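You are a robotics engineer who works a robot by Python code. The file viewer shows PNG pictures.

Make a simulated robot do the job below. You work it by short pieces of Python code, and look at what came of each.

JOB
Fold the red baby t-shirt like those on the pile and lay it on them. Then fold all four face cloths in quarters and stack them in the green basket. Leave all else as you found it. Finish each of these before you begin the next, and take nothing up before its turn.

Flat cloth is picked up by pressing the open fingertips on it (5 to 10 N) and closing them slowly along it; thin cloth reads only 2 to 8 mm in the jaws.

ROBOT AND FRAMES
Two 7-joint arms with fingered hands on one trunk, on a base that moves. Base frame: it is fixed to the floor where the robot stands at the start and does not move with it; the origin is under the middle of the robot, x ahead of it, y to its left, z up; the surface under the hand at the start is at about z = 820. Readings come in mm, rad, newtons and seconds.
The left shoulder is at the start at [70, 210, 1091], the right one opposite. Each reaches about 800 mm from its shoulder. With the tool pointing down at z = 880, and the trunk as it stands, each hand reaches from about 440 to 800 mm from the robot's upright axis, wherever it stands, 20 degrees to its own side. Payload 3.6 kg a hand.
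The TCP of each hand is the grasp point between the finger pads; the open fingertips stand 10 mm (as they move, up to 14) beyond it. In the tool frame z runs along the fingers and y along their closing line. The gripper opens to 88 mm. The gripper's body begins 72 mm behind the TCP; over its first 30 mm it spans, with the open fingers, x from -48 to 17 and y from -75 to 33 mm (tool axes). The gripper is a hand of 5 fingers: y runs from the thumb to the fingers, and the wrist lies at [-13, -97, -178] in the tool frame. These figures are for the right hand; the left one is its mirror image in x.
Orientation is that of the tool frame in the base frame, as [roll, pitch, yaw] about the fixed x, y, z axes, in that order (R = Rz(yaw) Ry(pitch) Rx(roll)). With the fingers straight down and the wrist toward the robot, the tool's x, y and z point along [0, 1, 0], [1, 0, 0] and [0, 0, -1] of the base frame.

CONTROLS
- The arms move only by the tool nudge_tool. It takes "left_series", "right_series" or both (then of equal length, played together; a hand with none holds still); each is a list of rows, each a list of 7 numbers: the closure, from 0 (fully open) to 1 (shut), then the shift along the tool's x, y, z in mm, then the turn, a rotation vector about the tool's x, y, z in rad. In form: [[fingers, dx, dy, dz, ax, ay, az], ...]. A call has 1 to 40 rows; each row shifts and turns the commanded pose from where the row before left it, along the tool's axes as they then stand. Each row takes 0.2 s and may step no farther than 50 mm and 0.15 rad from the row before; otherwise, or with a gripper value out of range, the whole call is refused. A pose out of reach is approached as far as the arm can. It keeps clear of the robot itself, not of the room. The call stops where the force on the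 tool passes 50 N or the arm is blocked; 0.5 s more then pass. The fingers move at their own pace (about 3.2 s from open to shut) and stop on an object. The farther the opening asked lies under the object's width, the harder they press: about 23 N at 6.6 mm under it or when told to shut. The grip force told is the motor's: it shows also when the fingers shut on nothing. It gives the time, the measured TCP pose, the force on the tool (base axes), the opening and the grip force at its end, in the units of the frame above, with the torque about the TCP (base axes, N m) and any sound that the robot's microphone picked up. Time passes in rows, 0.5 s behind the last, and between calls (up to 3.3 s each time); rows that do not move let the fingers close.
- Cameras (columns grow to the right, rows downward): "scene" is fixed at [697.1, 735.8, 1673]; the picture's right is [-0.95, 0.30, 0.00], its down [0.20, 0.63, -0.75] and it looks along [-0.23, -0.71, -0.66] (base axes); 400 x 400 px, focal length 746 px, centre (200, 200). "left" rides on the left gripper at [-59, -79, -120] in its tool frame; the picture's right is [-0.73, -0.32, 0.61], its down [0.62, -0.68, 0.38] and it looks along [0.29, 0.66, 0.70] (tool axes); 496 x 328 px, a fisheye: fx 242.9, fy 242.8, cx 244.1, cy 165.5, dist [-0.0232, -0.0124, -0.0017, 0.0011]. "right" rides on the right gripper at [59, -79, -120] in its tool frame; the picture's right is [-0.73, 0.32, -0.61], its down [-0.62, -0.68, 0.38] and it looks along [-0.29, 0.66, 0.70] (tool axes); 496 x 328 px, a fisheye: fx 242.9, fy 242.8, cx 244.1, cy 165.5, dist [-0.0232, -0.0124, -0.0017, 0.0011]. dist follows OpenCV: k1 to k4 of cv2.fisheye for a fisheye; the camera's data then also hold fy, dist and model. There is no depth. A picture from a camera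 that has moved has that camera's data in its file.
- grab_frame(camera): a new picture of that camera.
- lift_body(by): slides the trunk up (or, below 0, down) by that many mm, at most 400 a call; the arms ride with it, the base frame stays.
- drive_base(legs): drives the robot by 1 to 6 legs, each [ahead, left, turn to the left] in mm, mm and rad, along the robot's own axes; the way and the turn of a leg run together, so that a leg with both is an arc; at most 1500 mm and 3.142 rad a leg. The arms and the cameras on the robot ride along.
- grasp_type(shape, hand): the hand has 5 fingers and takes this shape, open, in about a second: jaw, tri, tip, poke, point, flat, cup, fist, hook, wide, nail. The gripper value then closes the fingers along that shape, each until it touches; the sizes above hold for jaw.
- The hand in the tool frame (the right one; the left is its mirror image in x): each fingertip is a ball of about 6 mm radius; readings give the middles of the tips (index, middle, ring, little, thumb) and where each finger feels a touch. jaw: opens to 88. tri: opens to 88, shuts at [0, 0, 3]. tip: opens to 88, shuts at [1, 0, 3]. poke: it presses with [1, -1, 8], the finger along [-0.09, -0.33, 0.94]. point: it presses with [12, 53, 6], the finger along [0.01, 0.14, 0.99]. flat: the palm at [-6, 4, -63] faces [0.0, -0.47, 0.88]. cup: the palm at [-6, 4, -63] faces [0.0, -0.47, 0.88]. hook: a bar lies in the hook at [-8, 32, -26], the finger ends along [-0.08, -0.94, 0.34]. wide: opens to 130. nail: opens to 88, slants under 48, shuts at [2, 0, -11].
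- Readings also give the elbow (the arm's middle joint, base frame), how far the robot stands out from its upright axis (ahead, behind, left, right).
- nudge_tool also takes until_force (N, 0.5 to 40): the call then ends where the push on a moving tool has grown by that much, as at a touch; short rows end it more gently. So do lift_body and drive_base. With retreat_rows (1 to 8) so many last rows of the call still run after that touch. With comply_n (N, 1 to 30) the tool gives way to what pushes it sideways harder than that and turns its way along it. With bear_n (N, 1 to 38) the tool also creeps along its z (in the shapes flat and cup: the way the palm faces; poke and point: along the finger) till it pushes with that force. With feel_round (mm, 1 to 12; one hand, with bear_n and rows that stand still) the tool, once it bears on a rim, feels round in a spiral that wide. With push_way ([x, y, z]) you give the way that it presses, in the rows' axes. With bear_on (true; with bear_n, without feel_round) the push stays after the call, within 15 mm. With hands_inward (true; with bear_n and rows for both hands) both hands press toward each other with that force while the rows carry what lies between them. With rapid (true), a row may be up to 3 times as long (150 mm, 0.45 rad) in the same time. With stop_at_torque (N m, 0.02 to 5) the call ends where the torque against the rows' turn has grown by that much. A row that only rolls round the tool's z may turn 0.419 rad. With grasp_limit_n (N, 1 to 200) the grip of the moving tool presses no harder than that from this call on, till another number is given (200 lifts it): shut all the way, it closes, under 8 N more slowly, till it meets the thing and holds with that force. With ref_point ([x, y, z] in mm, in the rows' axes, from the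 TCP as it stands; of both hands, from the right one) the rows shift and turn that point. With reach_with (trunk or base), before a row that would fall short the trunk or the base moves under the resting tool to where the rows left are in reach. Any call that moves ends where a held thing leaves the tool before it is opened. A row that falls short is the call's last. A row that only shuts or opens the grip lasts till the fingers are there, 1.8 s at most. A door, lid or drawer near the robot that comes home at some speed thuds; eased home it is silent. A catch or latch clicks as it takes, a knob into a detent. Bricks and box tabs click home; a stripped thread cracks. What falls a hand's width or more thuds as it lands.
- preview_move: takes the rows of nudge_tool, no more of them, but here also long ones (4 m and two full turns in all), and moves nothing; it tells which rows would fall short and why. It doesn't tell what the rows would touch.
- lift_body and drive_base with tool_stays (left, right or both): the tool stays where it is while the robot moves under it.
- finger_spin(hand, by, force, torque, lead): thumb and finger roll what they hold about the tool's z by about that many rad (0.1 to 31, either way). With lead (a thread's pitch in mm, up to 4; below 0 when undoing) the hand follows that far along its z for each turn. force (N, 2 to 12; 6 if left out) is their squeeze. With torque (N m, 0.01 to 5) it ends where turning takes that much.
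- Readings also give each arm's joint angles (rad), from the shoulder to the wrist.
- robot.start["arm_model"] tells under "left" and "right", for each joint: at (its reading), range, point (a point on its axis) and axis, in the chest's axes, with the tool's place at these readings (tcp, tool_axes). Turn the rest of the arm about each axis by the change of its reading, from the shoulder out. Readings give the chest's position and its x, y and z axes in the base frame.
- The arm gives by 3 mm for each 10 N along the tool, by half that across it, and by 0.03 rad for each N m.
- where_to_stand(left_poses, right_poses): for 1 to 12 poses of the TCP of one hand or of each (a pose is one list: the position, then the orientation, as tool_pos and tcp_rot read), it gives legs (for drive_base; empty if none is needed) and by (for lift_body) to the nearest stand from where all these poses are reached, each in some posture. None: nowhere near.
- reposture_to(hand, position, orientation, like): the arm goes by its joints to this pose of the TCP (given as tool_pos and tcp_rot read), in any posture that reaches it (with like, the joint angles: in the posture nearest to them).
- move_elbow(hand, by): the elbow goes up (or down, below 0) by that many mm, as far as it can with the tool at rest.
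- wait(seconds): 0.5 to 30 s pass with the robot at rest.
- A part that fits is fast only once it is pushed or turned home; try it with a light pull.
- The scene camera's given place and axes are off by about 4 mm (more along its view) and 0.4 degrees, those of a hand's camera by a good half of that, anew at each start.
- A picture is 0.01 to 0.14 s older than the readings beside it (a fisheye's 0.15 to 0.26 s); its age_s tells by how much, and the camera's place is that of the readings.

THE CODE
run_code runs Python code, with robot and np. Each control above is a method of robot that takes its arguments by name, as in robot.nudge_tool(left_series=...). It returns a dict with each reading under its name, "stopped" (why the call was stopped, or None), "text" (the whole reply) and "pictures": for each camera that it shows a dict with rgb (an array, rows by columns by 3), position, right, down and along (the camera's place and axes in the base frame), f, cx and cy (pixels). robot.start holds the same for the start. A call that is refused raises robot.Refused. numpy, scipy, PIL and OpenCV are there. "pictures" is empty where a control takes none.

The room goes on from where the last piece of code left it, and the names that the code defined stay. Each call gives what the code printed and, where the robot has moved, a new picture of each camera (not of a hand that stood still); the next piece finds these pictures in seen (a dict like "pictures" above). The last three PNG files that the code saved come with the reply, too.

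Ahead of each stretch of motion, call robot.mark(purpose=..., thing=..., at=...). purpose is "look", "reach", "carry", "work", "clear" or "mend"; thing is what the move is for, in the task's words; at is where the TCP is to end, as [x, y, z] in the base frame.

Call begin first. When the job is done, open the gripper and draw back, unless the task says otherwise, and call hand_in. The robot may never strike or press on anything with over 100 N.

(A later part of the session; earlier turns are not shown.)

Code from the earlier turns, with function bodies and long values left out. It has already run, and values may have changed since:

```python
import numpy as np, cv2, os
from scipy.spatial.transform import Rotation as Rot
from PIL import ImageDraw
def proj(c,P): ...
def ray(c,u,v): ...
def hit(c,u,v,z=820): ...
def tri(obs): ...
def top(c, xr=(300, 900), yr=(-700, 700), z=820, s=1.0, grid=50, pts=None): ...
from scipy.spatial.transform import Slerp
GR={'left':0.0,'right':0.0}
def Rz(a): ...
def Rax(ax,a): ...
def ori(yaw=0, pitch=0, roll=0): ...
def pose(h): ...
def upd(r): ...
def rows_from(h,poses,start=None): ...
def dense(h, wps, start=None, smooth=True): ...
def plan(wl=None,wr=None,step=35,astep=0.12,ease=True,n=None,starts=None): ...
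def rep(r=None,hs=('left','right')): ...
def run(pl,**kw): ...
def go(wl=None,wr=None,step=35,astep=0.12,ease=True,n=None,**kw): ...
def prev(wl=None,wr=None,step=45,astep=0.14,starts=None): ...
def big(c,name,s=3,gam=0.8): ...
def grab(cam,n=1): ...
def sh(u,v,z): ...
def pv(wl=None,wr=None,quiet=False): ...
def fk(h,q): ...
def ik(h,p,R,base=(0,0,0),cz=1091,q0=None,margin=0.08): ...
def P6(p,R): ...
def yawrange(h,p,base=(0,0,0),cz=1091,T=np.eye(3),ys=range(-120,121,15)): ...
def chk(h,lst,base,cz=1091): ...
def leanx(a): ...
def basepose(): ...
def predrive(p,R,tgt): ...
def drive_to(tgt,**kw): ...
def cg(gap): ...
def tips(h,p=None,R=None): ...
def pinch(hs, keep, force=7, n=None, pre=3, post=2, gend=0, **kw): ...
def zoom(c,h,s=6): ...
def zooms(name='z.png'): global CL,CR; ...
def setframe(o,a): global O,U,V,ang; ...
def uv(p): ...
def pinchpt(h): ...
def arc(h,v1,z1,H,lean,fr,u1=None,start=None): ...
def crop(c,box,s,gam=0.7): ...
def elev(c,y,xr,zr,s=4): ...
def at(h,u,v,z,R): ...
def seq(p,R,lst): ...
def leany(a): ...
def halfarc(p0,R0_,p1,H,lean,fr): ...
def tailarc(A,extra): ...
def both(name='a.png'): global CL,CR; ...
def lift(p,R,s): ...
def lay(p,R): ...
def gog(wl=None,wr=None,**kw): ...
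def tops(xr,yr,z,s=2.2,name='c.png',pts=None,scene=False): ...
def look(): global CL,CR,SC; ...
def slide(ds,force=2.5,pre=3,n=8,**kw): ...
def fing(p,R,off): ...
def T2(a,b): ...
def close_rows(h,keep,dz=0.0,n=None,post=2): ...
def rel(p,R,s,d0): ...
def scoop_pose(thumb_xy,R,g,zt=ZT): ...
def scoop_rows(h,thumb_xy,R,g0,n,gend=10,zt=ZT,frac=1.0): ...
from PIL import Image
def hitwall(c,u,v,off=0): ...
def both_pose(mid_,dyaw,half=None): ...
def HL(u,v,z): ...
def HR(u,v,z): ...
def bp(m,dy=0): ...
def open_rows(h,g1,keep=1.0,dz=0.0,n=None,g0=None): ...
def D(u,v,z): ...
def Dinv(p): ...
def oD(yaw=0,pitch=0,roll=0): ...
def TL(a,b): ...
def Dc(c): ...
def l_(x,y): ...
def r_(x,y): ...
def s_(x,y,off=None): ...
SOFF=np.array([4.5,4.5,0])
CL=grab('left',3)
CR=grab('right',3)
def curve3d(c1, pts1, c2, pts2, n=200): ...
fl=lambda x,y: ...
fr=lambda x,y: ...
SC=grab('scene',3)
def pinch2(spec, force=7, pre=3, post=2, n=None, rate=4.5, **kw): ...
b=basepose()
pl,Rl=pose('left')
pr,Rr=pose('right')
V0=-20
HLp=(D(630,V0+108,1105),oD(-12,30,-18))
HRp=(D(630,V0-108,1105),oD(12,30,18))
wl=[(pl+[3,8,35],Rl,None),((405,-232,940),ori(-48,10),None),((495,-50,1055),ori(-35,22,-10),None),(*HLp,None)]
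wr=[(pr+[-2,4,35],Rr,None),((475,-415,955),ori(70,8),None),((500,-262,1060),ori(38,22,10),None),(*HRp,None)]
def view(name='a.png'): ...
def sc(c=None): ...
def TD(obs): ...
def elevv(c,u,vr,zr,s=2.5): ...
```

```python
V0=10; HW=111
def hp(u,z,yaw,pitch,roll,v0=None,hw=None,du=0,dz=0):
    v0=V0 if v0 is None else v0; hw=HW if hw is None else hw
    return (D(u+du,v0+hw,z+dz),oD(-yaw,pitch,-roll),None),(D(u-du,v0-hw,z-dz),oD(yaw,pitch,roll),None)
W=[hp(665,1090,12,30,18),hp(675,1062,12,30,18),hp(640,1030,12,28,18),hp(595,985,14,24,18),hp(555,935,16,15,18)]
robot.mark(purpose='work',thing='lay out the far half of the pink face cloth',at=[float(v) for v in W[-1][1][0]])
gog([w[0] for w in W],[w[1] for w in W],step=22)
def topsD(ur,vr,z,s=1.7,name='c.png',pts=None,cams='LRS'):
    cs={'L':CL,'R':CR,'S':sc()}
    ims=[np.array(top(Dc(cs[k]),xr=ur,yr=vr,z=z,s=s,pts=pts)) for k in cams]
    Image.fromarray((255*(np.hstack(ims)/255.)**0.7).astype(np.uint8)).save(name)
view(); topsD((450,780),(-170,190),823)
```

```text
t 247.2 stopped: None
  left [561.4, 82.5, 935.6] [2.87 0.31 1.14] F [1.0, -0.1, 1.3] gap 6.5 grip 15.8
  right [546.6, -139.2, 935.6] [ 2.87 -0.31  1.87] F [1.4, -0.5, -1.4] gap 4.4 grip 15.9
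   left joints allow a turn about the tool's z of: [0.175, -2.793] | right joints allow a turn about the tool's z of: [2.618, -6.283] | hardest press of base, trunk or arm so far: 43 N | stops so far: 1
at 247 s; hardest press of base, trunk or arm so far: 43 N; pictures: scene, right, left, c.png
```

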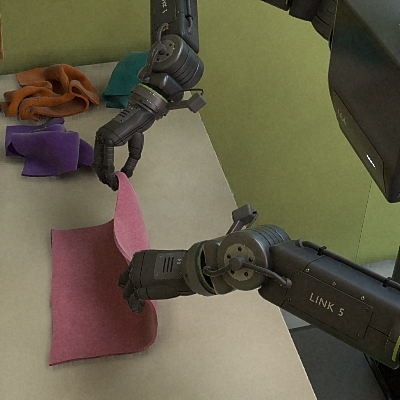

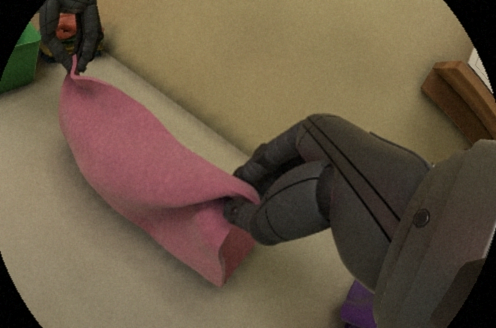

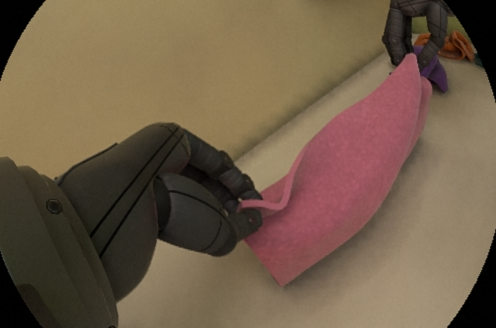

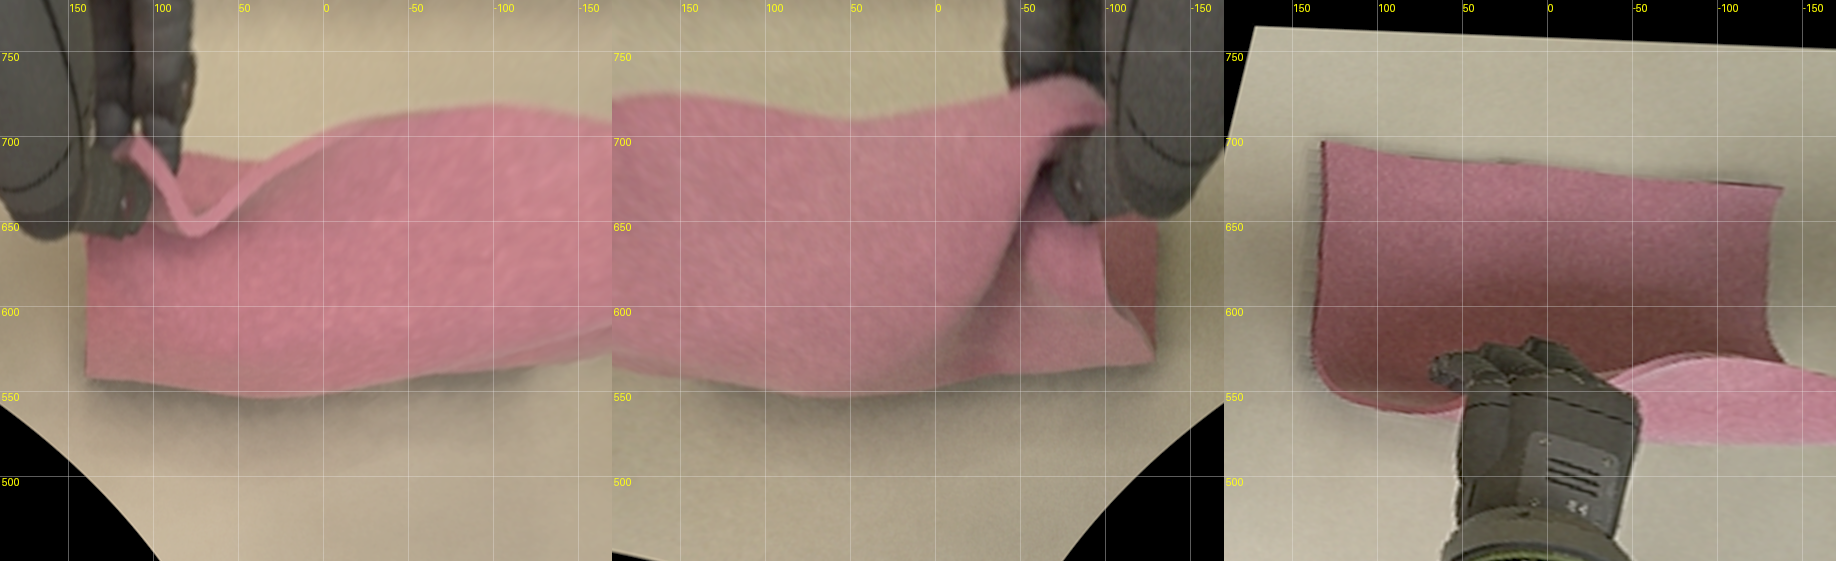

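```python
wl=[(D(600,123,925),oD(-14,8,-16),None),(D(645,123,892),oD(-12,0,-14),None),(D(672,122,852),oD(-10,-8,-12),None)]
wr=[(D(580,-105,915),oD(12,8,16),None),(D(608,-110,885),oD(8,0,14),None),(D(626,-113,852),oD(4,-8,12),None)]
robot.mark(purpose='work',thing='first fold of the pink face cloth',at=[float(v) for v in wr[-1][0]])
gog(wl,wr,step=20)
view(); topsD((450,780),(-170,190),826)
```

```text
t 249.5 stopped: None
  left [679.0, 74.7, 851.9] [-3.    0.2   1.36] F [0.5, -1.6, 0.3] gap 6.5 grip 15.7
  right [617.0, -156.4, 852.5] [-3.   -0.2   1.54] F [0.9, 0.3, -0.9] gap 4.2 grip 15.9
   left joints allow a turn about the tool's z of: [1.222, -1.571] | right joints allow a turn about the tool's z of: [1.571, -1.92] | hardest press of base, trunk or arm so far: 43 N | stops so far: 1
at 250 s; hardest press of base, trunk or arm so far: 43 N; pictures: scene, right, left, c.png
```

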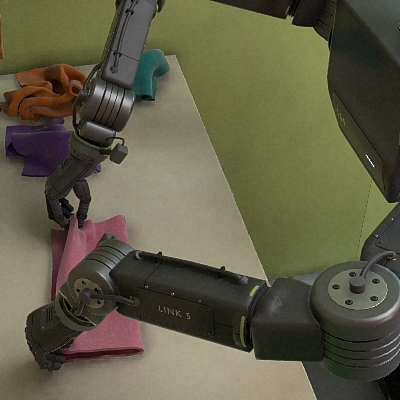

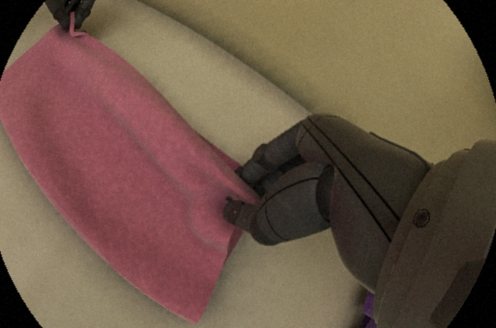

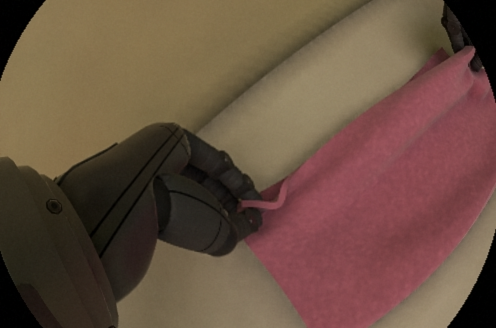

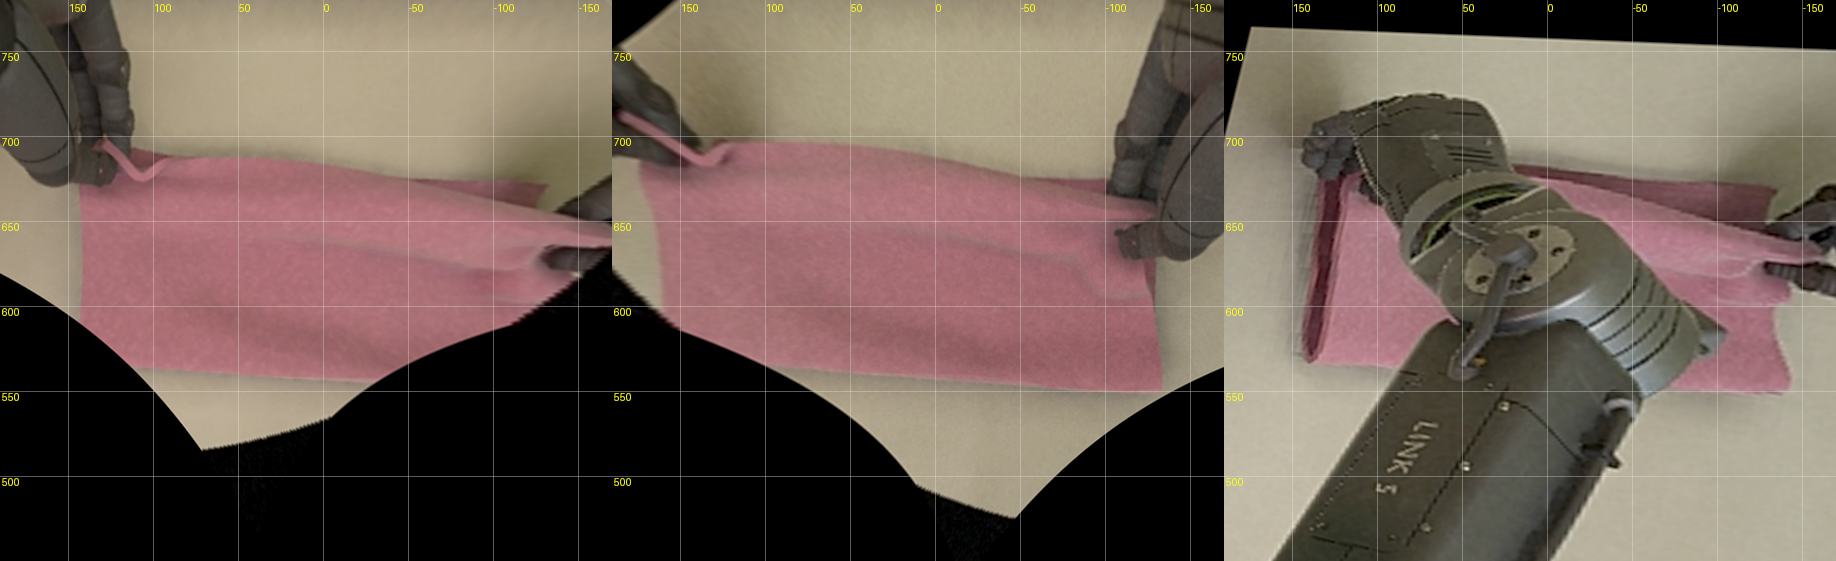

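```python
def release_fold(fw={'left':16,'right':26},dfin={'left':(4,0),'right':(2,0)},z=839,g1=28):
    out={}
    for h,s in (('left',1),('right',-1)):
        p,R=pose(h); q=p+D(*dfin[h],0); q[2]=z
        o=[((p+q)/2,R,1.0),(q,R,1.0)]
        g0=6
        for i in range(1,6):
            g=g0+(g1-g0)*i/5
            o.append((q+R[:,1]*(g-g0)/2+np.array([0,0,0.8*i]),R,cg(g)))
        q=o[-1][0]; f=fw[h]
        o+=[(q+D(f*0.45,s*2,1),R,cg(g1)),(q+D(f*0.9,s*4,6),R,cg(g1)),(q+D(f*1.1,s*7,20),R,cg(g1))]
        out[h]=o
    return out
def chain(P,wl,wr,**kw):
    st={h:(P[h][-1][0],P[h][-1][1]) for h in P}; old=dict(GR)
    for h in P: GR[h]=P[h][-1][2]
    Q=plan(wl,wr,starts=st,**kw); GR.update(old)
    return {h:P[h]+Q[h] for h in P}
def prev(P):
    N=len(next(iter(P.values())))
    if N>40:
        P={h:p[1::2]+[p[-1]] for h,p in P.items()}
    t=robot.preview_move(**{h+'_series':rows_from(h,p) for h,p in P.items()})['text']
    return ' / '.join(l for l in t.split('\n') if 'fingertips at' not in l)
def rung(P,**kw):
    t=prev(P)
    if not t.startswith('every'): print('NOT MOVED:',t); raise RuntimeError('out of reach')
    return run(P,**kw)
P=release_fold()
wl=[(D(690,165,900),oD(-35,0,-6),cg(34)),(D(625,245,935),oD(-80,8,0),cg(44))]
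wr=[(D(650,-125,885),oD(35,0,6),cg(34)),(D(612,-118,872),oD(84,8,0),cg(34))]
P=chain(P,wl,wr,step=30)
robot.mark(purpose='clear',thing='half-folded pink face cloth, on to its right end',at=[float(v) for v in wr[-1][0]])
rung(P)
view(); topsD((450,780),(-170,190),826)
```

```text
t 254.8 stopped: None
  left [640.8, 201.1, 935.0] [ 3.  -0.   0.1] F [0.9, -0.8, 0.3] gap 42.8 grip 0.2
  right [602.9, -159.8, 872.2] [ 3.   -0.    2.97] F [0.1, -0.4, -0.6] gap 33.2 grip 0.1
   left joints allow a turn about the tool's z of: [0.0, -2.967] | right joints allow a turn about the tool's z of: [0.524, -0.698] | hardest press of base, trunk or arm so far: 43 N | stops so far: 1
at 255 s; hardest press of base, trunk or arm so far: 43 N; pictures: scene, right, left, c.png
```

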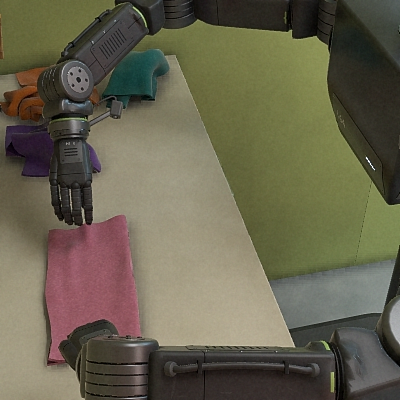

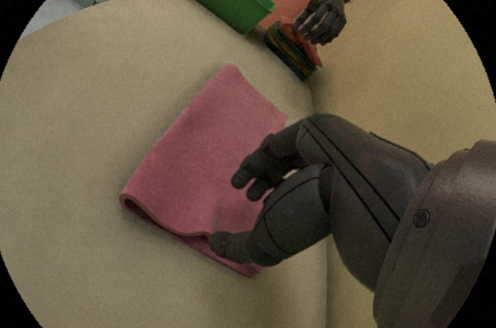

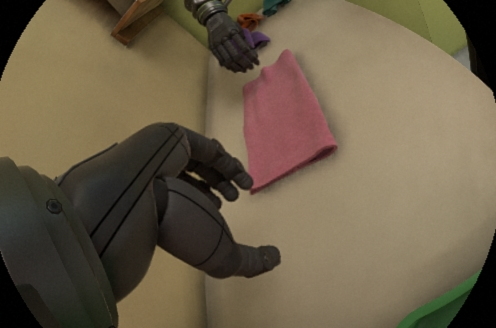

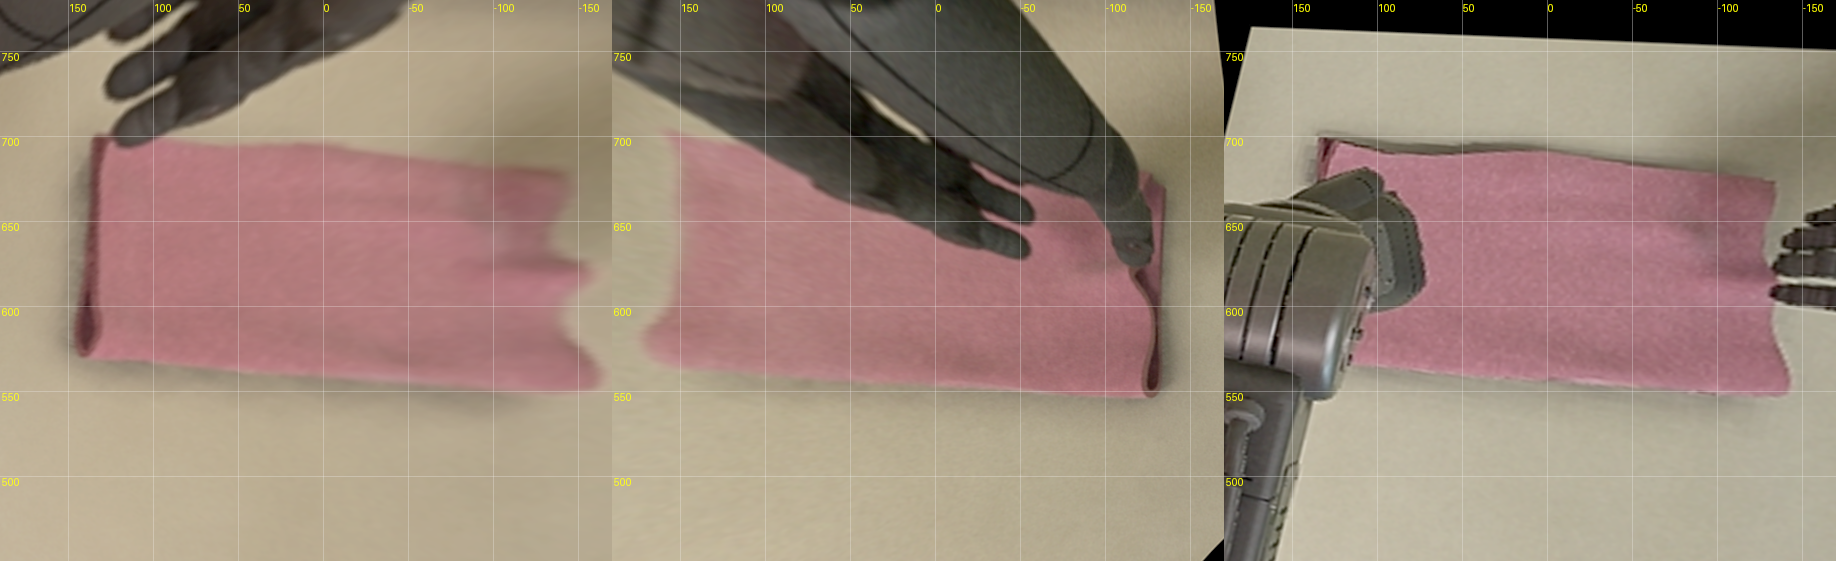

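```python
both(); topsD((530,710),(-170,-50),824,s=5,cams='RS',name='c.png'); big(CR,'b.png',3,0.6)
```

```text
at 255 s; hardest press of base, trunk or arm so far: 43 N; pictures: a.png, c.png, b.png
```

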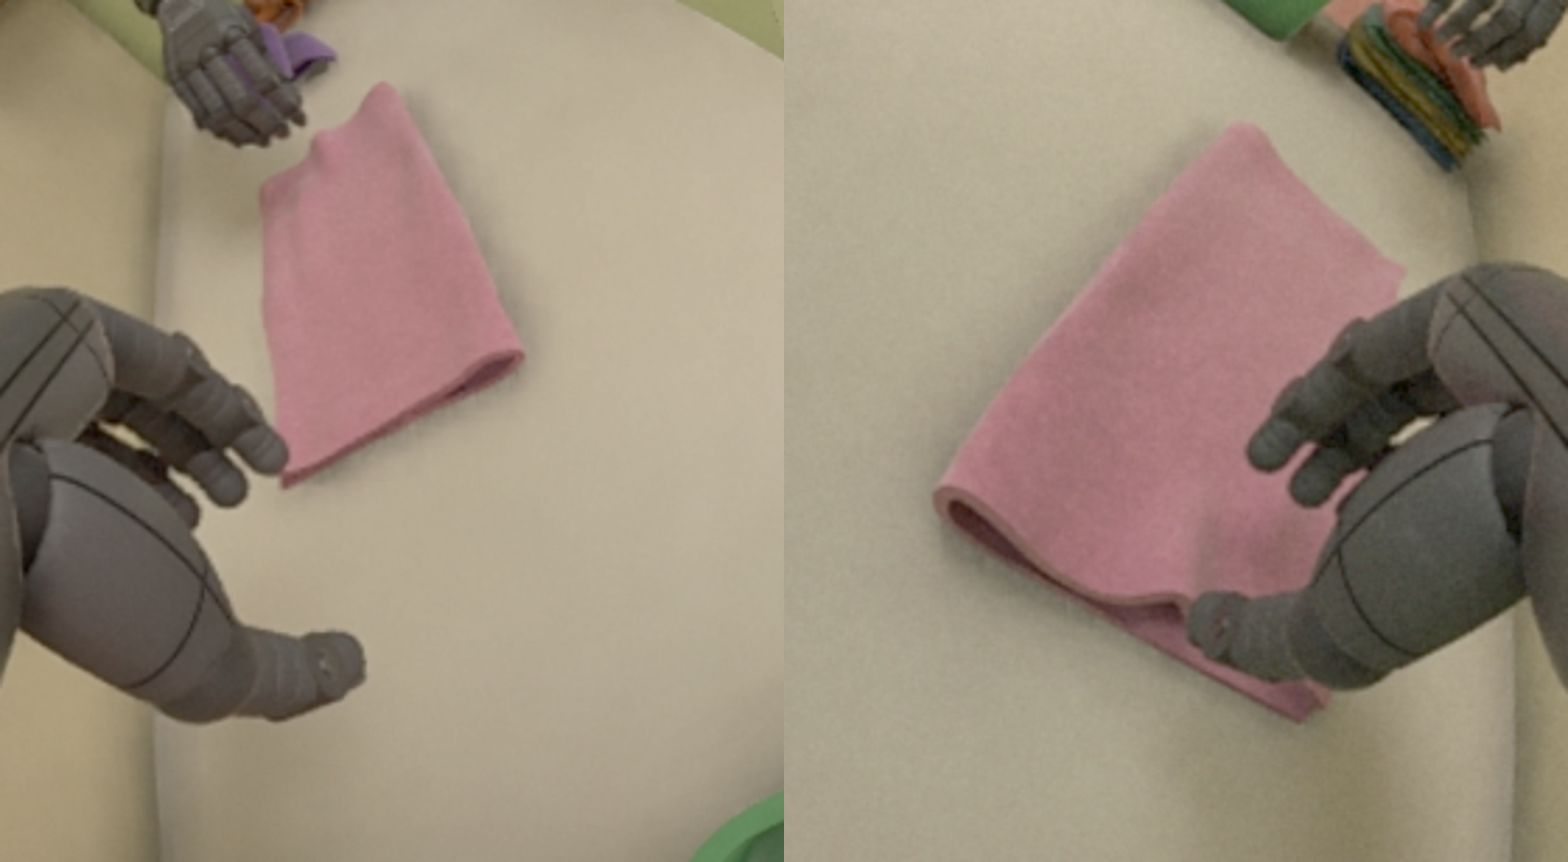

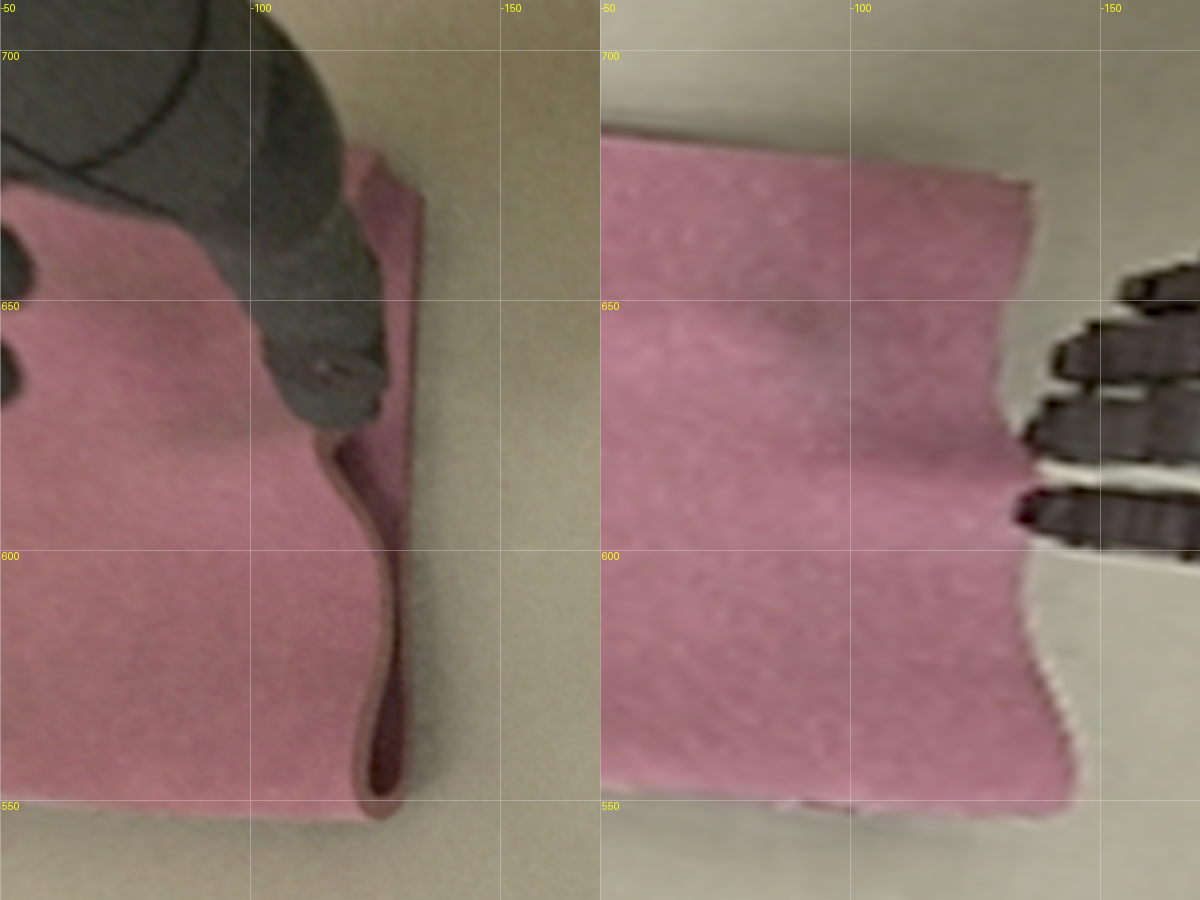

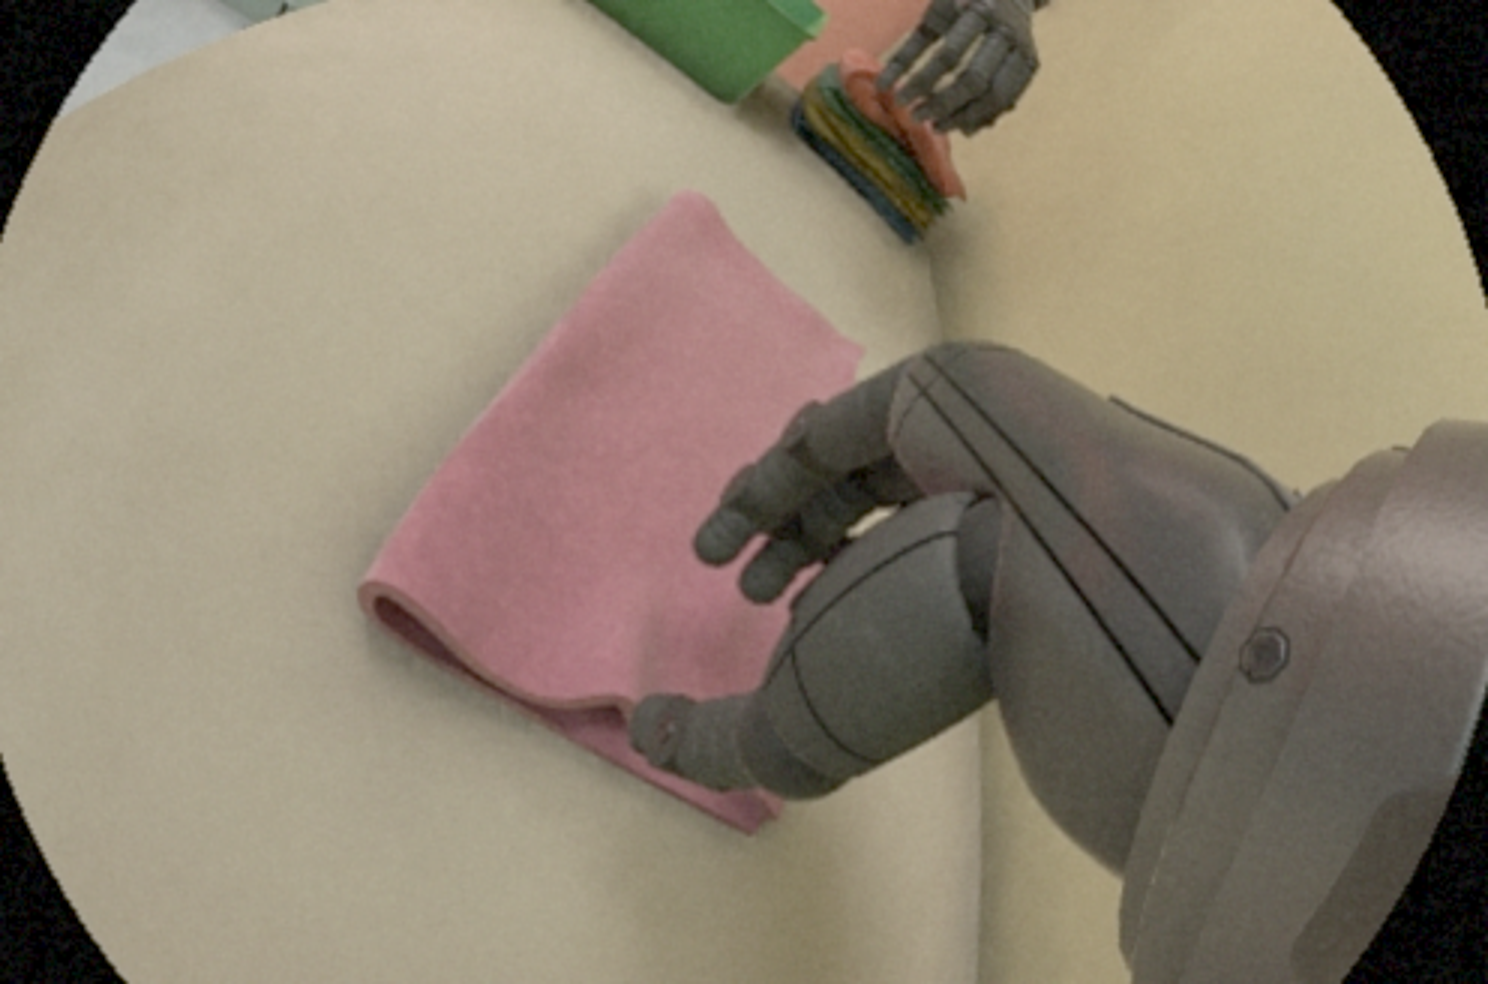

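```python
R=oD(88,9); g=34
pt=scoop_pose(D(604,-139,0)[:2],R,g,zt=827.5); print(Dinv(pt))
robot.mark(purpose='reach',thing='right end of the pink face cloth',at=[float(v) for v in pt])
gog(None,[(pt+[0,0,14],R,cg(g)),(pt+[0,0,1],R,cg(g))],step=14)
robot.mark(purpose='work',thing='pinch both layers of the pink face cloth',at=[float(v) for v in pt])
pinch2({'right':dict(keep=-0.6)},force=7,pre=2,grasp_limit_n=16)
both()
```

```text
[ 604.78188703 -116.60968499  833.07336938]
t 256.0 stopped: None
  right [595.1, -158.9, 833.9] [ 2.99 -0.    3.04] F [0.3, -0.3, 0.2] gap 33.2 grip 0.2
   right_touch: [-, -, -, -, [2.9, -26.4, 9.9]] | right joints allow a turn about the tool's z of: [0.524, -0.698] | hardest press of base, trunk or arm so far: 43 N | stops so far: 1
t 258.9 stopped: None
  right [594.1, -164.7, 832.0] [2.98 0.   3.04] F [0.1, 2.6, 7.9] gap 11.4 grip 15.5
   left_mean force: [0.16, -0.6, 0.4] | right_mean force: [0.56, 2.82, 8.47] | right joints allow a turn about the tool's z of: [0.524, -0.698] | hardest press of base, trunk or arm so far: 43 N | stops so far: 1
right [[4.5, 13.8, 4.0], [-8.5, 12.7, 2.9], [-22.9, 10.0, 0.5], [-35.4, 8.9, -10.0], [1.8, -1.2, -0.8]]
at 259 s; hardest press of base, trunk or arm so far: 43 N; pictures: scene, right, a.png
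```

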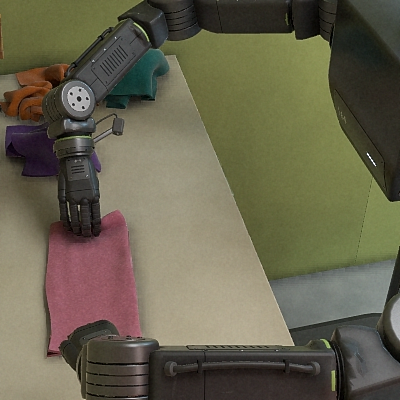

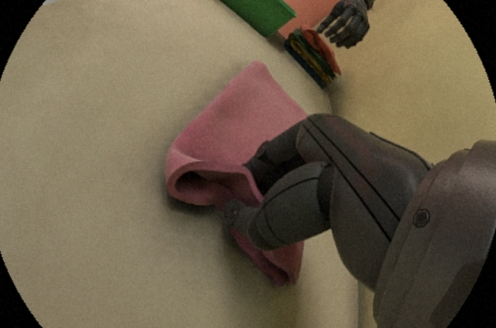

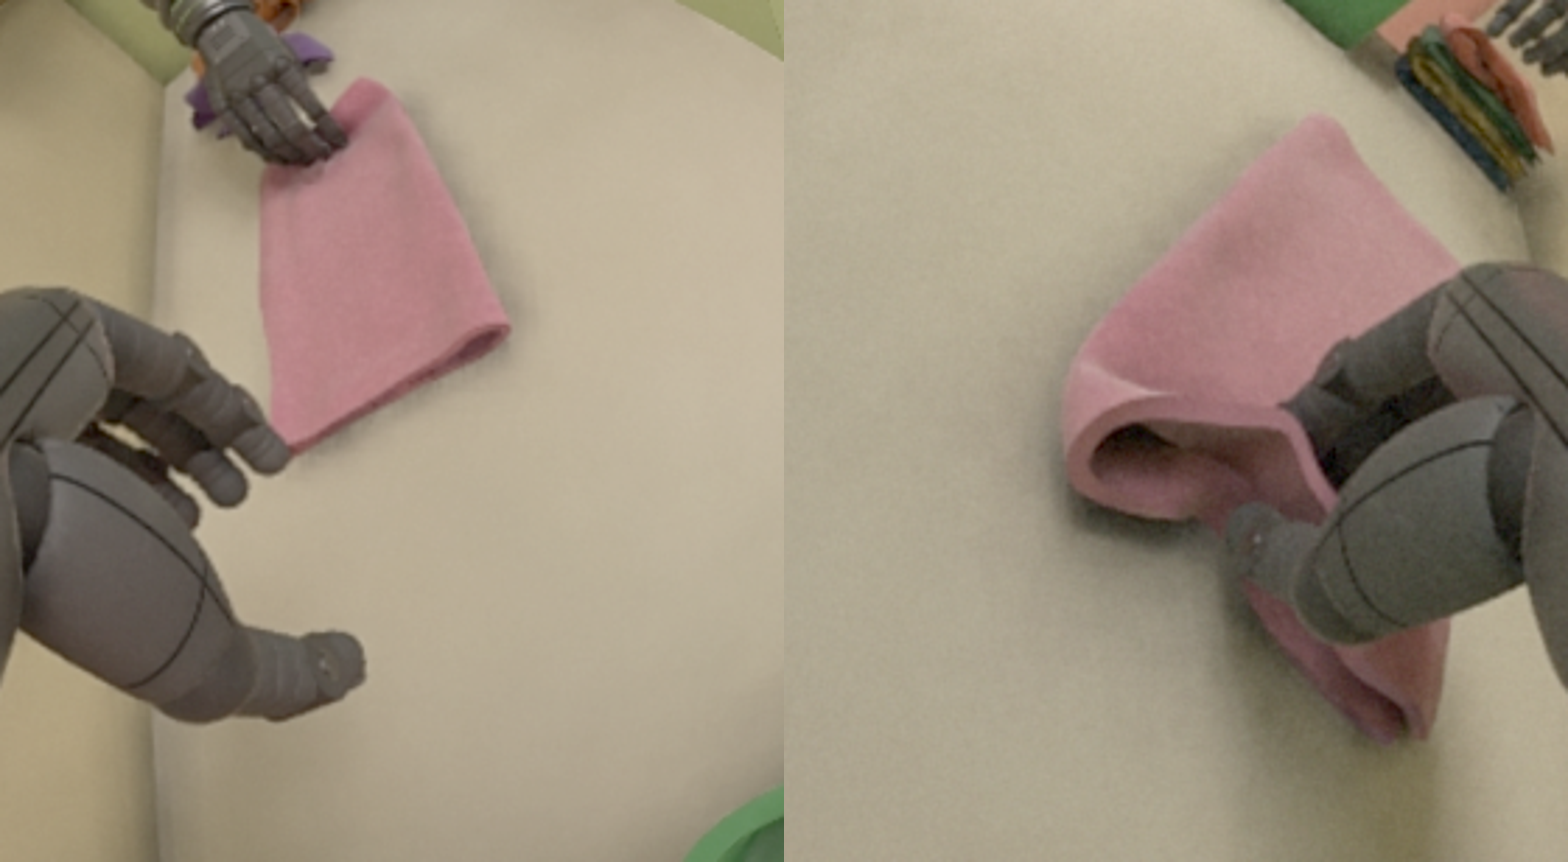

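```python
look(); topsD((500,740),(-180,170),824,s=2.6,cams='LS',name='c.png')
def hD(c,u,v,z): return Dinv(hit(c,u,v,z)).round(1)
def bl(u,v): return (CL,150+u/2.8-.5,20+v/2.8-.5)
def br(u,v): return (CR,66+(u-784)/2.8-.5,20+v/2.8-.5)
print(hD(*bl(510,328),829),hD(*bl(295,450),824), Dinv(pose('right')[0]))
```

```text
[568.9 127.  829. ] [690.  114.5 824. ] [ 604.14169349 -122.85647803  832.        ]
at 259 s; hardest press of base, trunk or arm so far: 43 N; pictures: c.png
```

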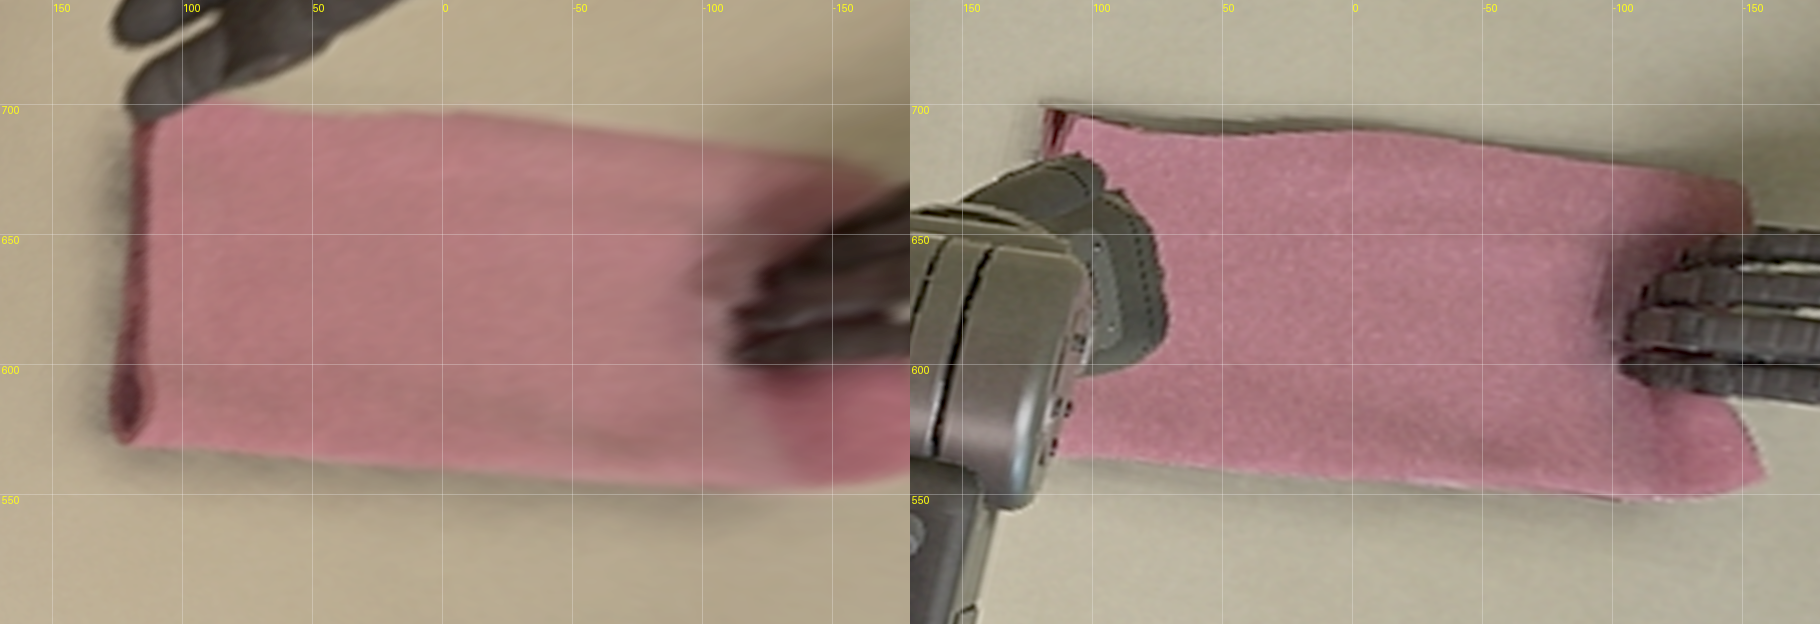

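```python
def fold_arc(h,p1,R1,H=80,fr=(0.12,0.25,0.4,0.55,0.7,0.85,1.0)):
    p0,R0_=pose(h); sl=Slerp([0,1],Rot.from_matrix([R0_,R1])); out=[]
    for f in fr:
        th=np.pi*f; w=0.7*(1-np.cos(th))/2+0.3*f
        p=p0+(p1-p0)*w; p[2]+=H*np.sin(th)
        out.append((p,sl(f).as_matrix(),None))
    return out
wr=fold_arc('right',D(620,86,856),oD(82,-10),H=72)
robot.mark(purpose='work',thing='second fold of the pink face cloth',at=[float(v) for v in wr[-1][0]])
gog(None,wr,step=22)
both(); SC=grab('scene',2); topsD((500,740),(-80,200),832,s=2.2,name='c.png')
```

```text
t 262.4 stopped: None
  right [624.3, 41.2, 850.0] [-2.96  0.    2.93] F [-0.8, -0.2, 1.4] gap 10.4 grip 15.4
   right joints allow a turn about the tool's z of: [1.571, -0.175] | hardest press of base, trunk or arm so far: 43 N | stops so far: 1
at 263 s; hardest press of base, trunk or arm so far: 43 N; pictures: scene, right, a.png, c.png
```

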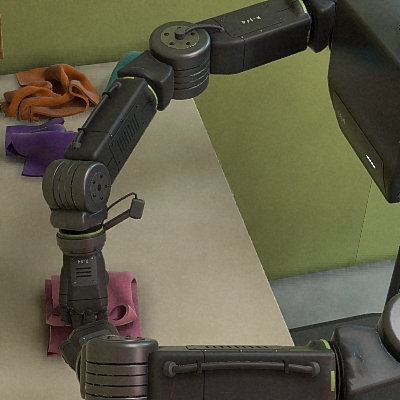

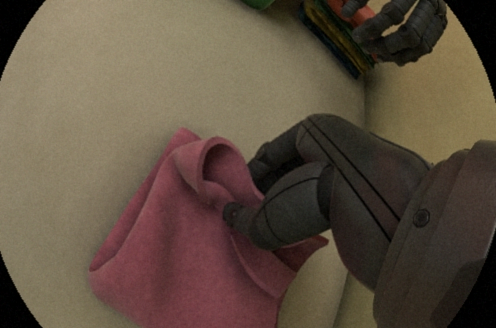

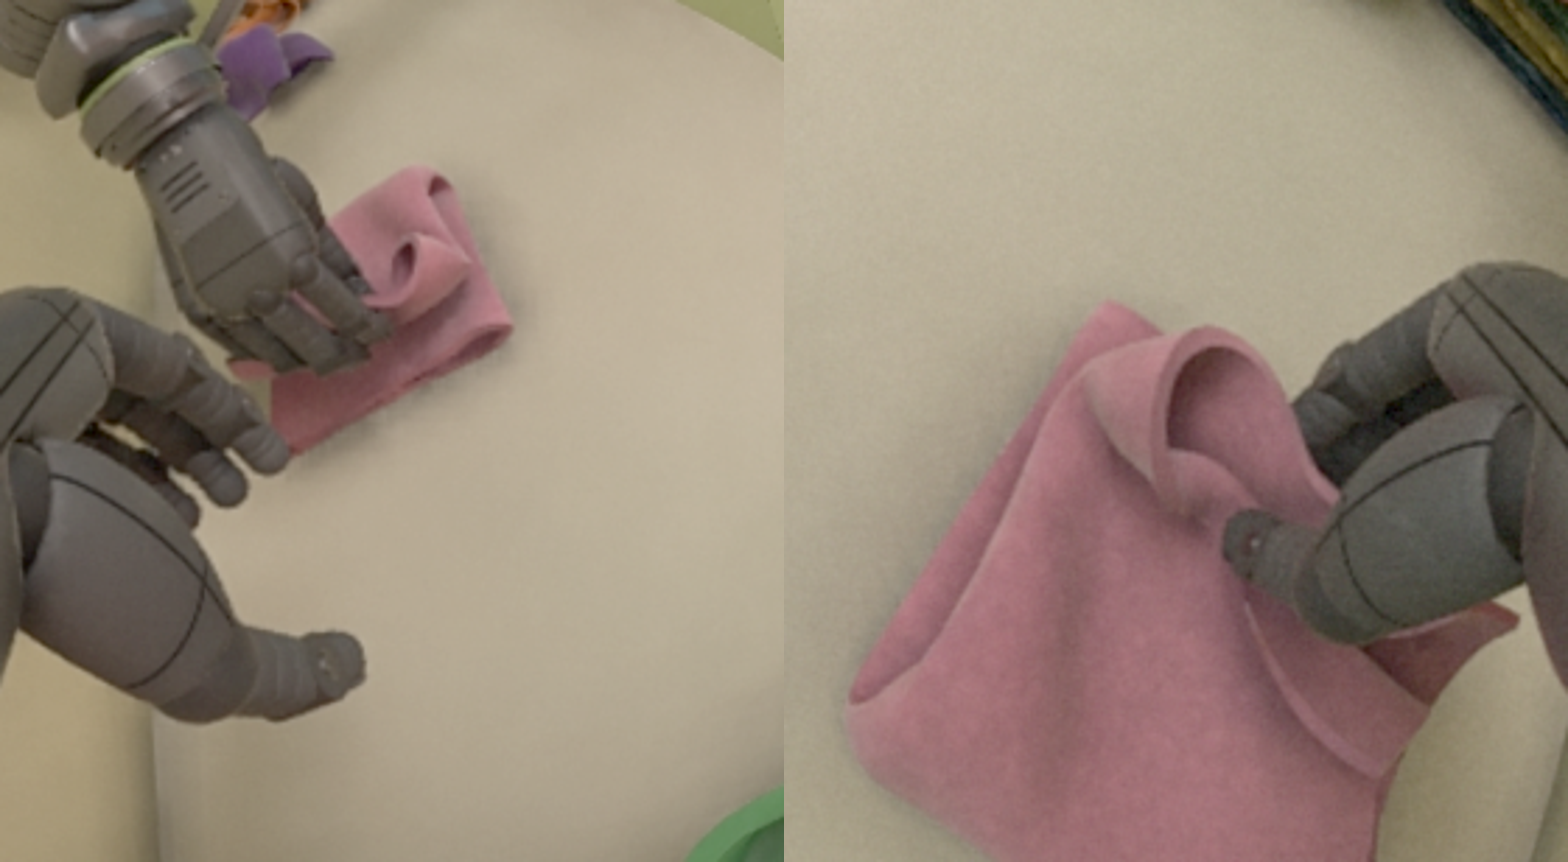

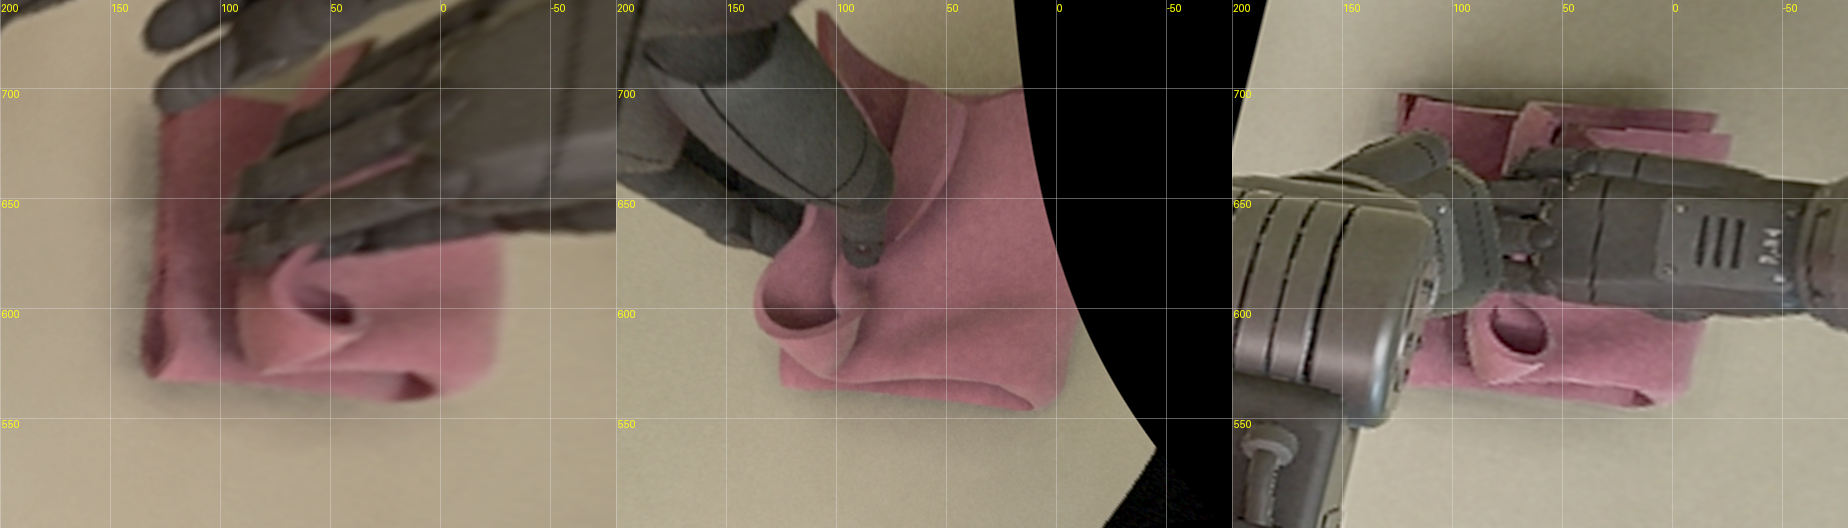

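```python
def release2(h,dirD,adv=7,z=847,g0=10,g1=34,fw=30):
    p,R=pose(h); d=D(*dirD,0); q=p+d*adv; q[2]=z
    o=[((p+q)/2,R,1.0),(q,R,1.0)]
    for i in range(1,6):
        g=g0+(g1-g0)*i/5
        o.append((q+R[:,1]*(g-g0)/2+np.array([0,0,0.7*i]),R,cg(g)))
    q=o[-1][0]
    o+=[(q+d*fw*0.3,R,cg(g1)),(q+d*fw*0.65,R,cg(g1)),(q+d*fw+[0,0,5],R,cg(g1)),(q+d*fw*1.1+[0,0,22],R,cg(g1))]
    return o
o=release2('right',(0.08,1.0))
p,R=pose('left'); n=len(o)
ol=[(p+D(0,45,0)*(1-np.cos(np.pi*min(1,(i+1)/7)))/2,R,GR['left']) for i in range(n)]
wr=[(D(615,95,925),oD(78,0),None),(D(590,-70,945),oD(60,5),None)]
wl=[(D(627,275,930),oD(-84,9),None),(D(628,150,885),oD(-94,12),cg(38))]
P=chain({'left':ol,'right':o},wl,wr,step=32)
robot.mark(purpose='clear',thing='pink face cloth folded in quarters',at=[float(v) for v in wr[-1][0]])
rung(P)
both(); SC=grab('scene',2); topsD((520,740),(-50,170),830,s=2.8,name='c.png')
```

```text
NOT MOVED: right hand would fall short: row 10 (row 10: joint 2 at its end (1 is at the shoulder); short by 6.0 mm and 0.0 rad; another posture of the arm reaches the last pose; with reach_with the robot looks for a place from which the rows are in reach)
Traceback (most recent call last):
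  File "code114", line 17, in <module>
    rung(P)
    ~~~~^^^
  File "code109", line 27, in rung
    if not t.startswith('every'): print('NOT MOVED:',t); raise RuntimeError('out of reach')
                                                         ^^^^^^^^^^^^^^^^^^^^^^^^^^^^^^^^^^
RuntimeError: out of reach
at 263 s; hardest press of base, trunk or arm so far: 43 N; pictures: scene
```

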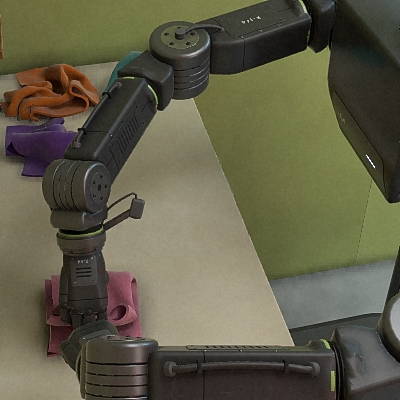

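```python
def release2(h,dirD,R1,adv=7,z=847,g0=10,g1=34,fw=30,zt=841):
    p,R=pose(h); d=D(*dirD,0); q=p+d*adv; q[2]=z
    o=[((p+q)/2,R,1.0),(q,R,1.0)]
    sl=Slerp([0,1],Rot.from_matrix([R,R1]))
    th=q+R@np.array([0,-(g0/2+3),1.0])   # thumb tip
    N=8
    for i in range(1,N+1):
        g=g0+(g1-g0)*min(1,i/5); Ri=sl(i/N).as_matrix(); t=th+d*fw*max(0,i-4)/4; t[2]=th[2]+(zt-th[2])*i/N
        o.append((t-Ri@np.array([0,-(g/2+3+3*i/N),1.0+2*i/N]),Ri,cg(g)))
    q=o[-1][0]
    o+=[(q+d*2+[0,0,8],R1,cg(g1)),(q+[0,0,26],R1,cg(g1))]
    return o
o=release2('right',(0.08,1.0),oD(82,8),fw=26)
print([Dinv(x[0]).round().tolist() for x in o])
n=len(o); p,R=pose('left')
ol=[(p+D(0,35,0)*(1-np.cos(np.pi*min(1,(i+1)/7)))/2,R,GR['left']) for i in range(n)]
wr=[(D(615,90,920),oD(78,8),None),(D(590,-70,945),oD(60,5),None)]
wl=[(D(627,268,930),oD(-84,9),None),(D(628,150,885),oD(-94,12),cg(38))]
P=chain({'left':ol,'right':o},wl,wr,step=32)
rung(P)
both(); SC=grab('scene',2); topsD((520,740),(-50,170),830,s=2.8,name='c.png')
```

```text
[[620.0, 88.0, 848.0], [620.0, 92.0, 847.0], [621.0, 94.0, 846.0], [621.0, 97.0, 846.0], [622.0, 100.0, 846.0], [622.0, 103.0, 846.0], [623.0, 112.0, 846.0], [623.0, 119.0, 846.0], [624.0, 125.0, 847.0], [625.0, 132.0, 847.0], [625.0, 134.0, 855.0], [625.0, 132.0, 873.0]]
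t 267.2 stopped: None
  left [636.7, 105.5, 885.5] [ 2.93  0.01 -0.14] F [0.6, -0.3, 0.8] gap 37.6 grip 0.0
  right [584.4, -111.3, 945.2] [3.05 0.   2.55] F [0.1, -0.1, -0.7] gap 34.5 grip 0.0
   left joints allow a turn about the tool's z of: [0.175, -1.047] | right joints allow a turn about the tool's z of: [2.443, -1.222] | hardest press of base, trunk or arm so far: 43 N | stops so far: 1
at 267 s; hardest press of base, trunk or arm so far: 43 N; pictures: scene, right, left, a.png, c.png
```

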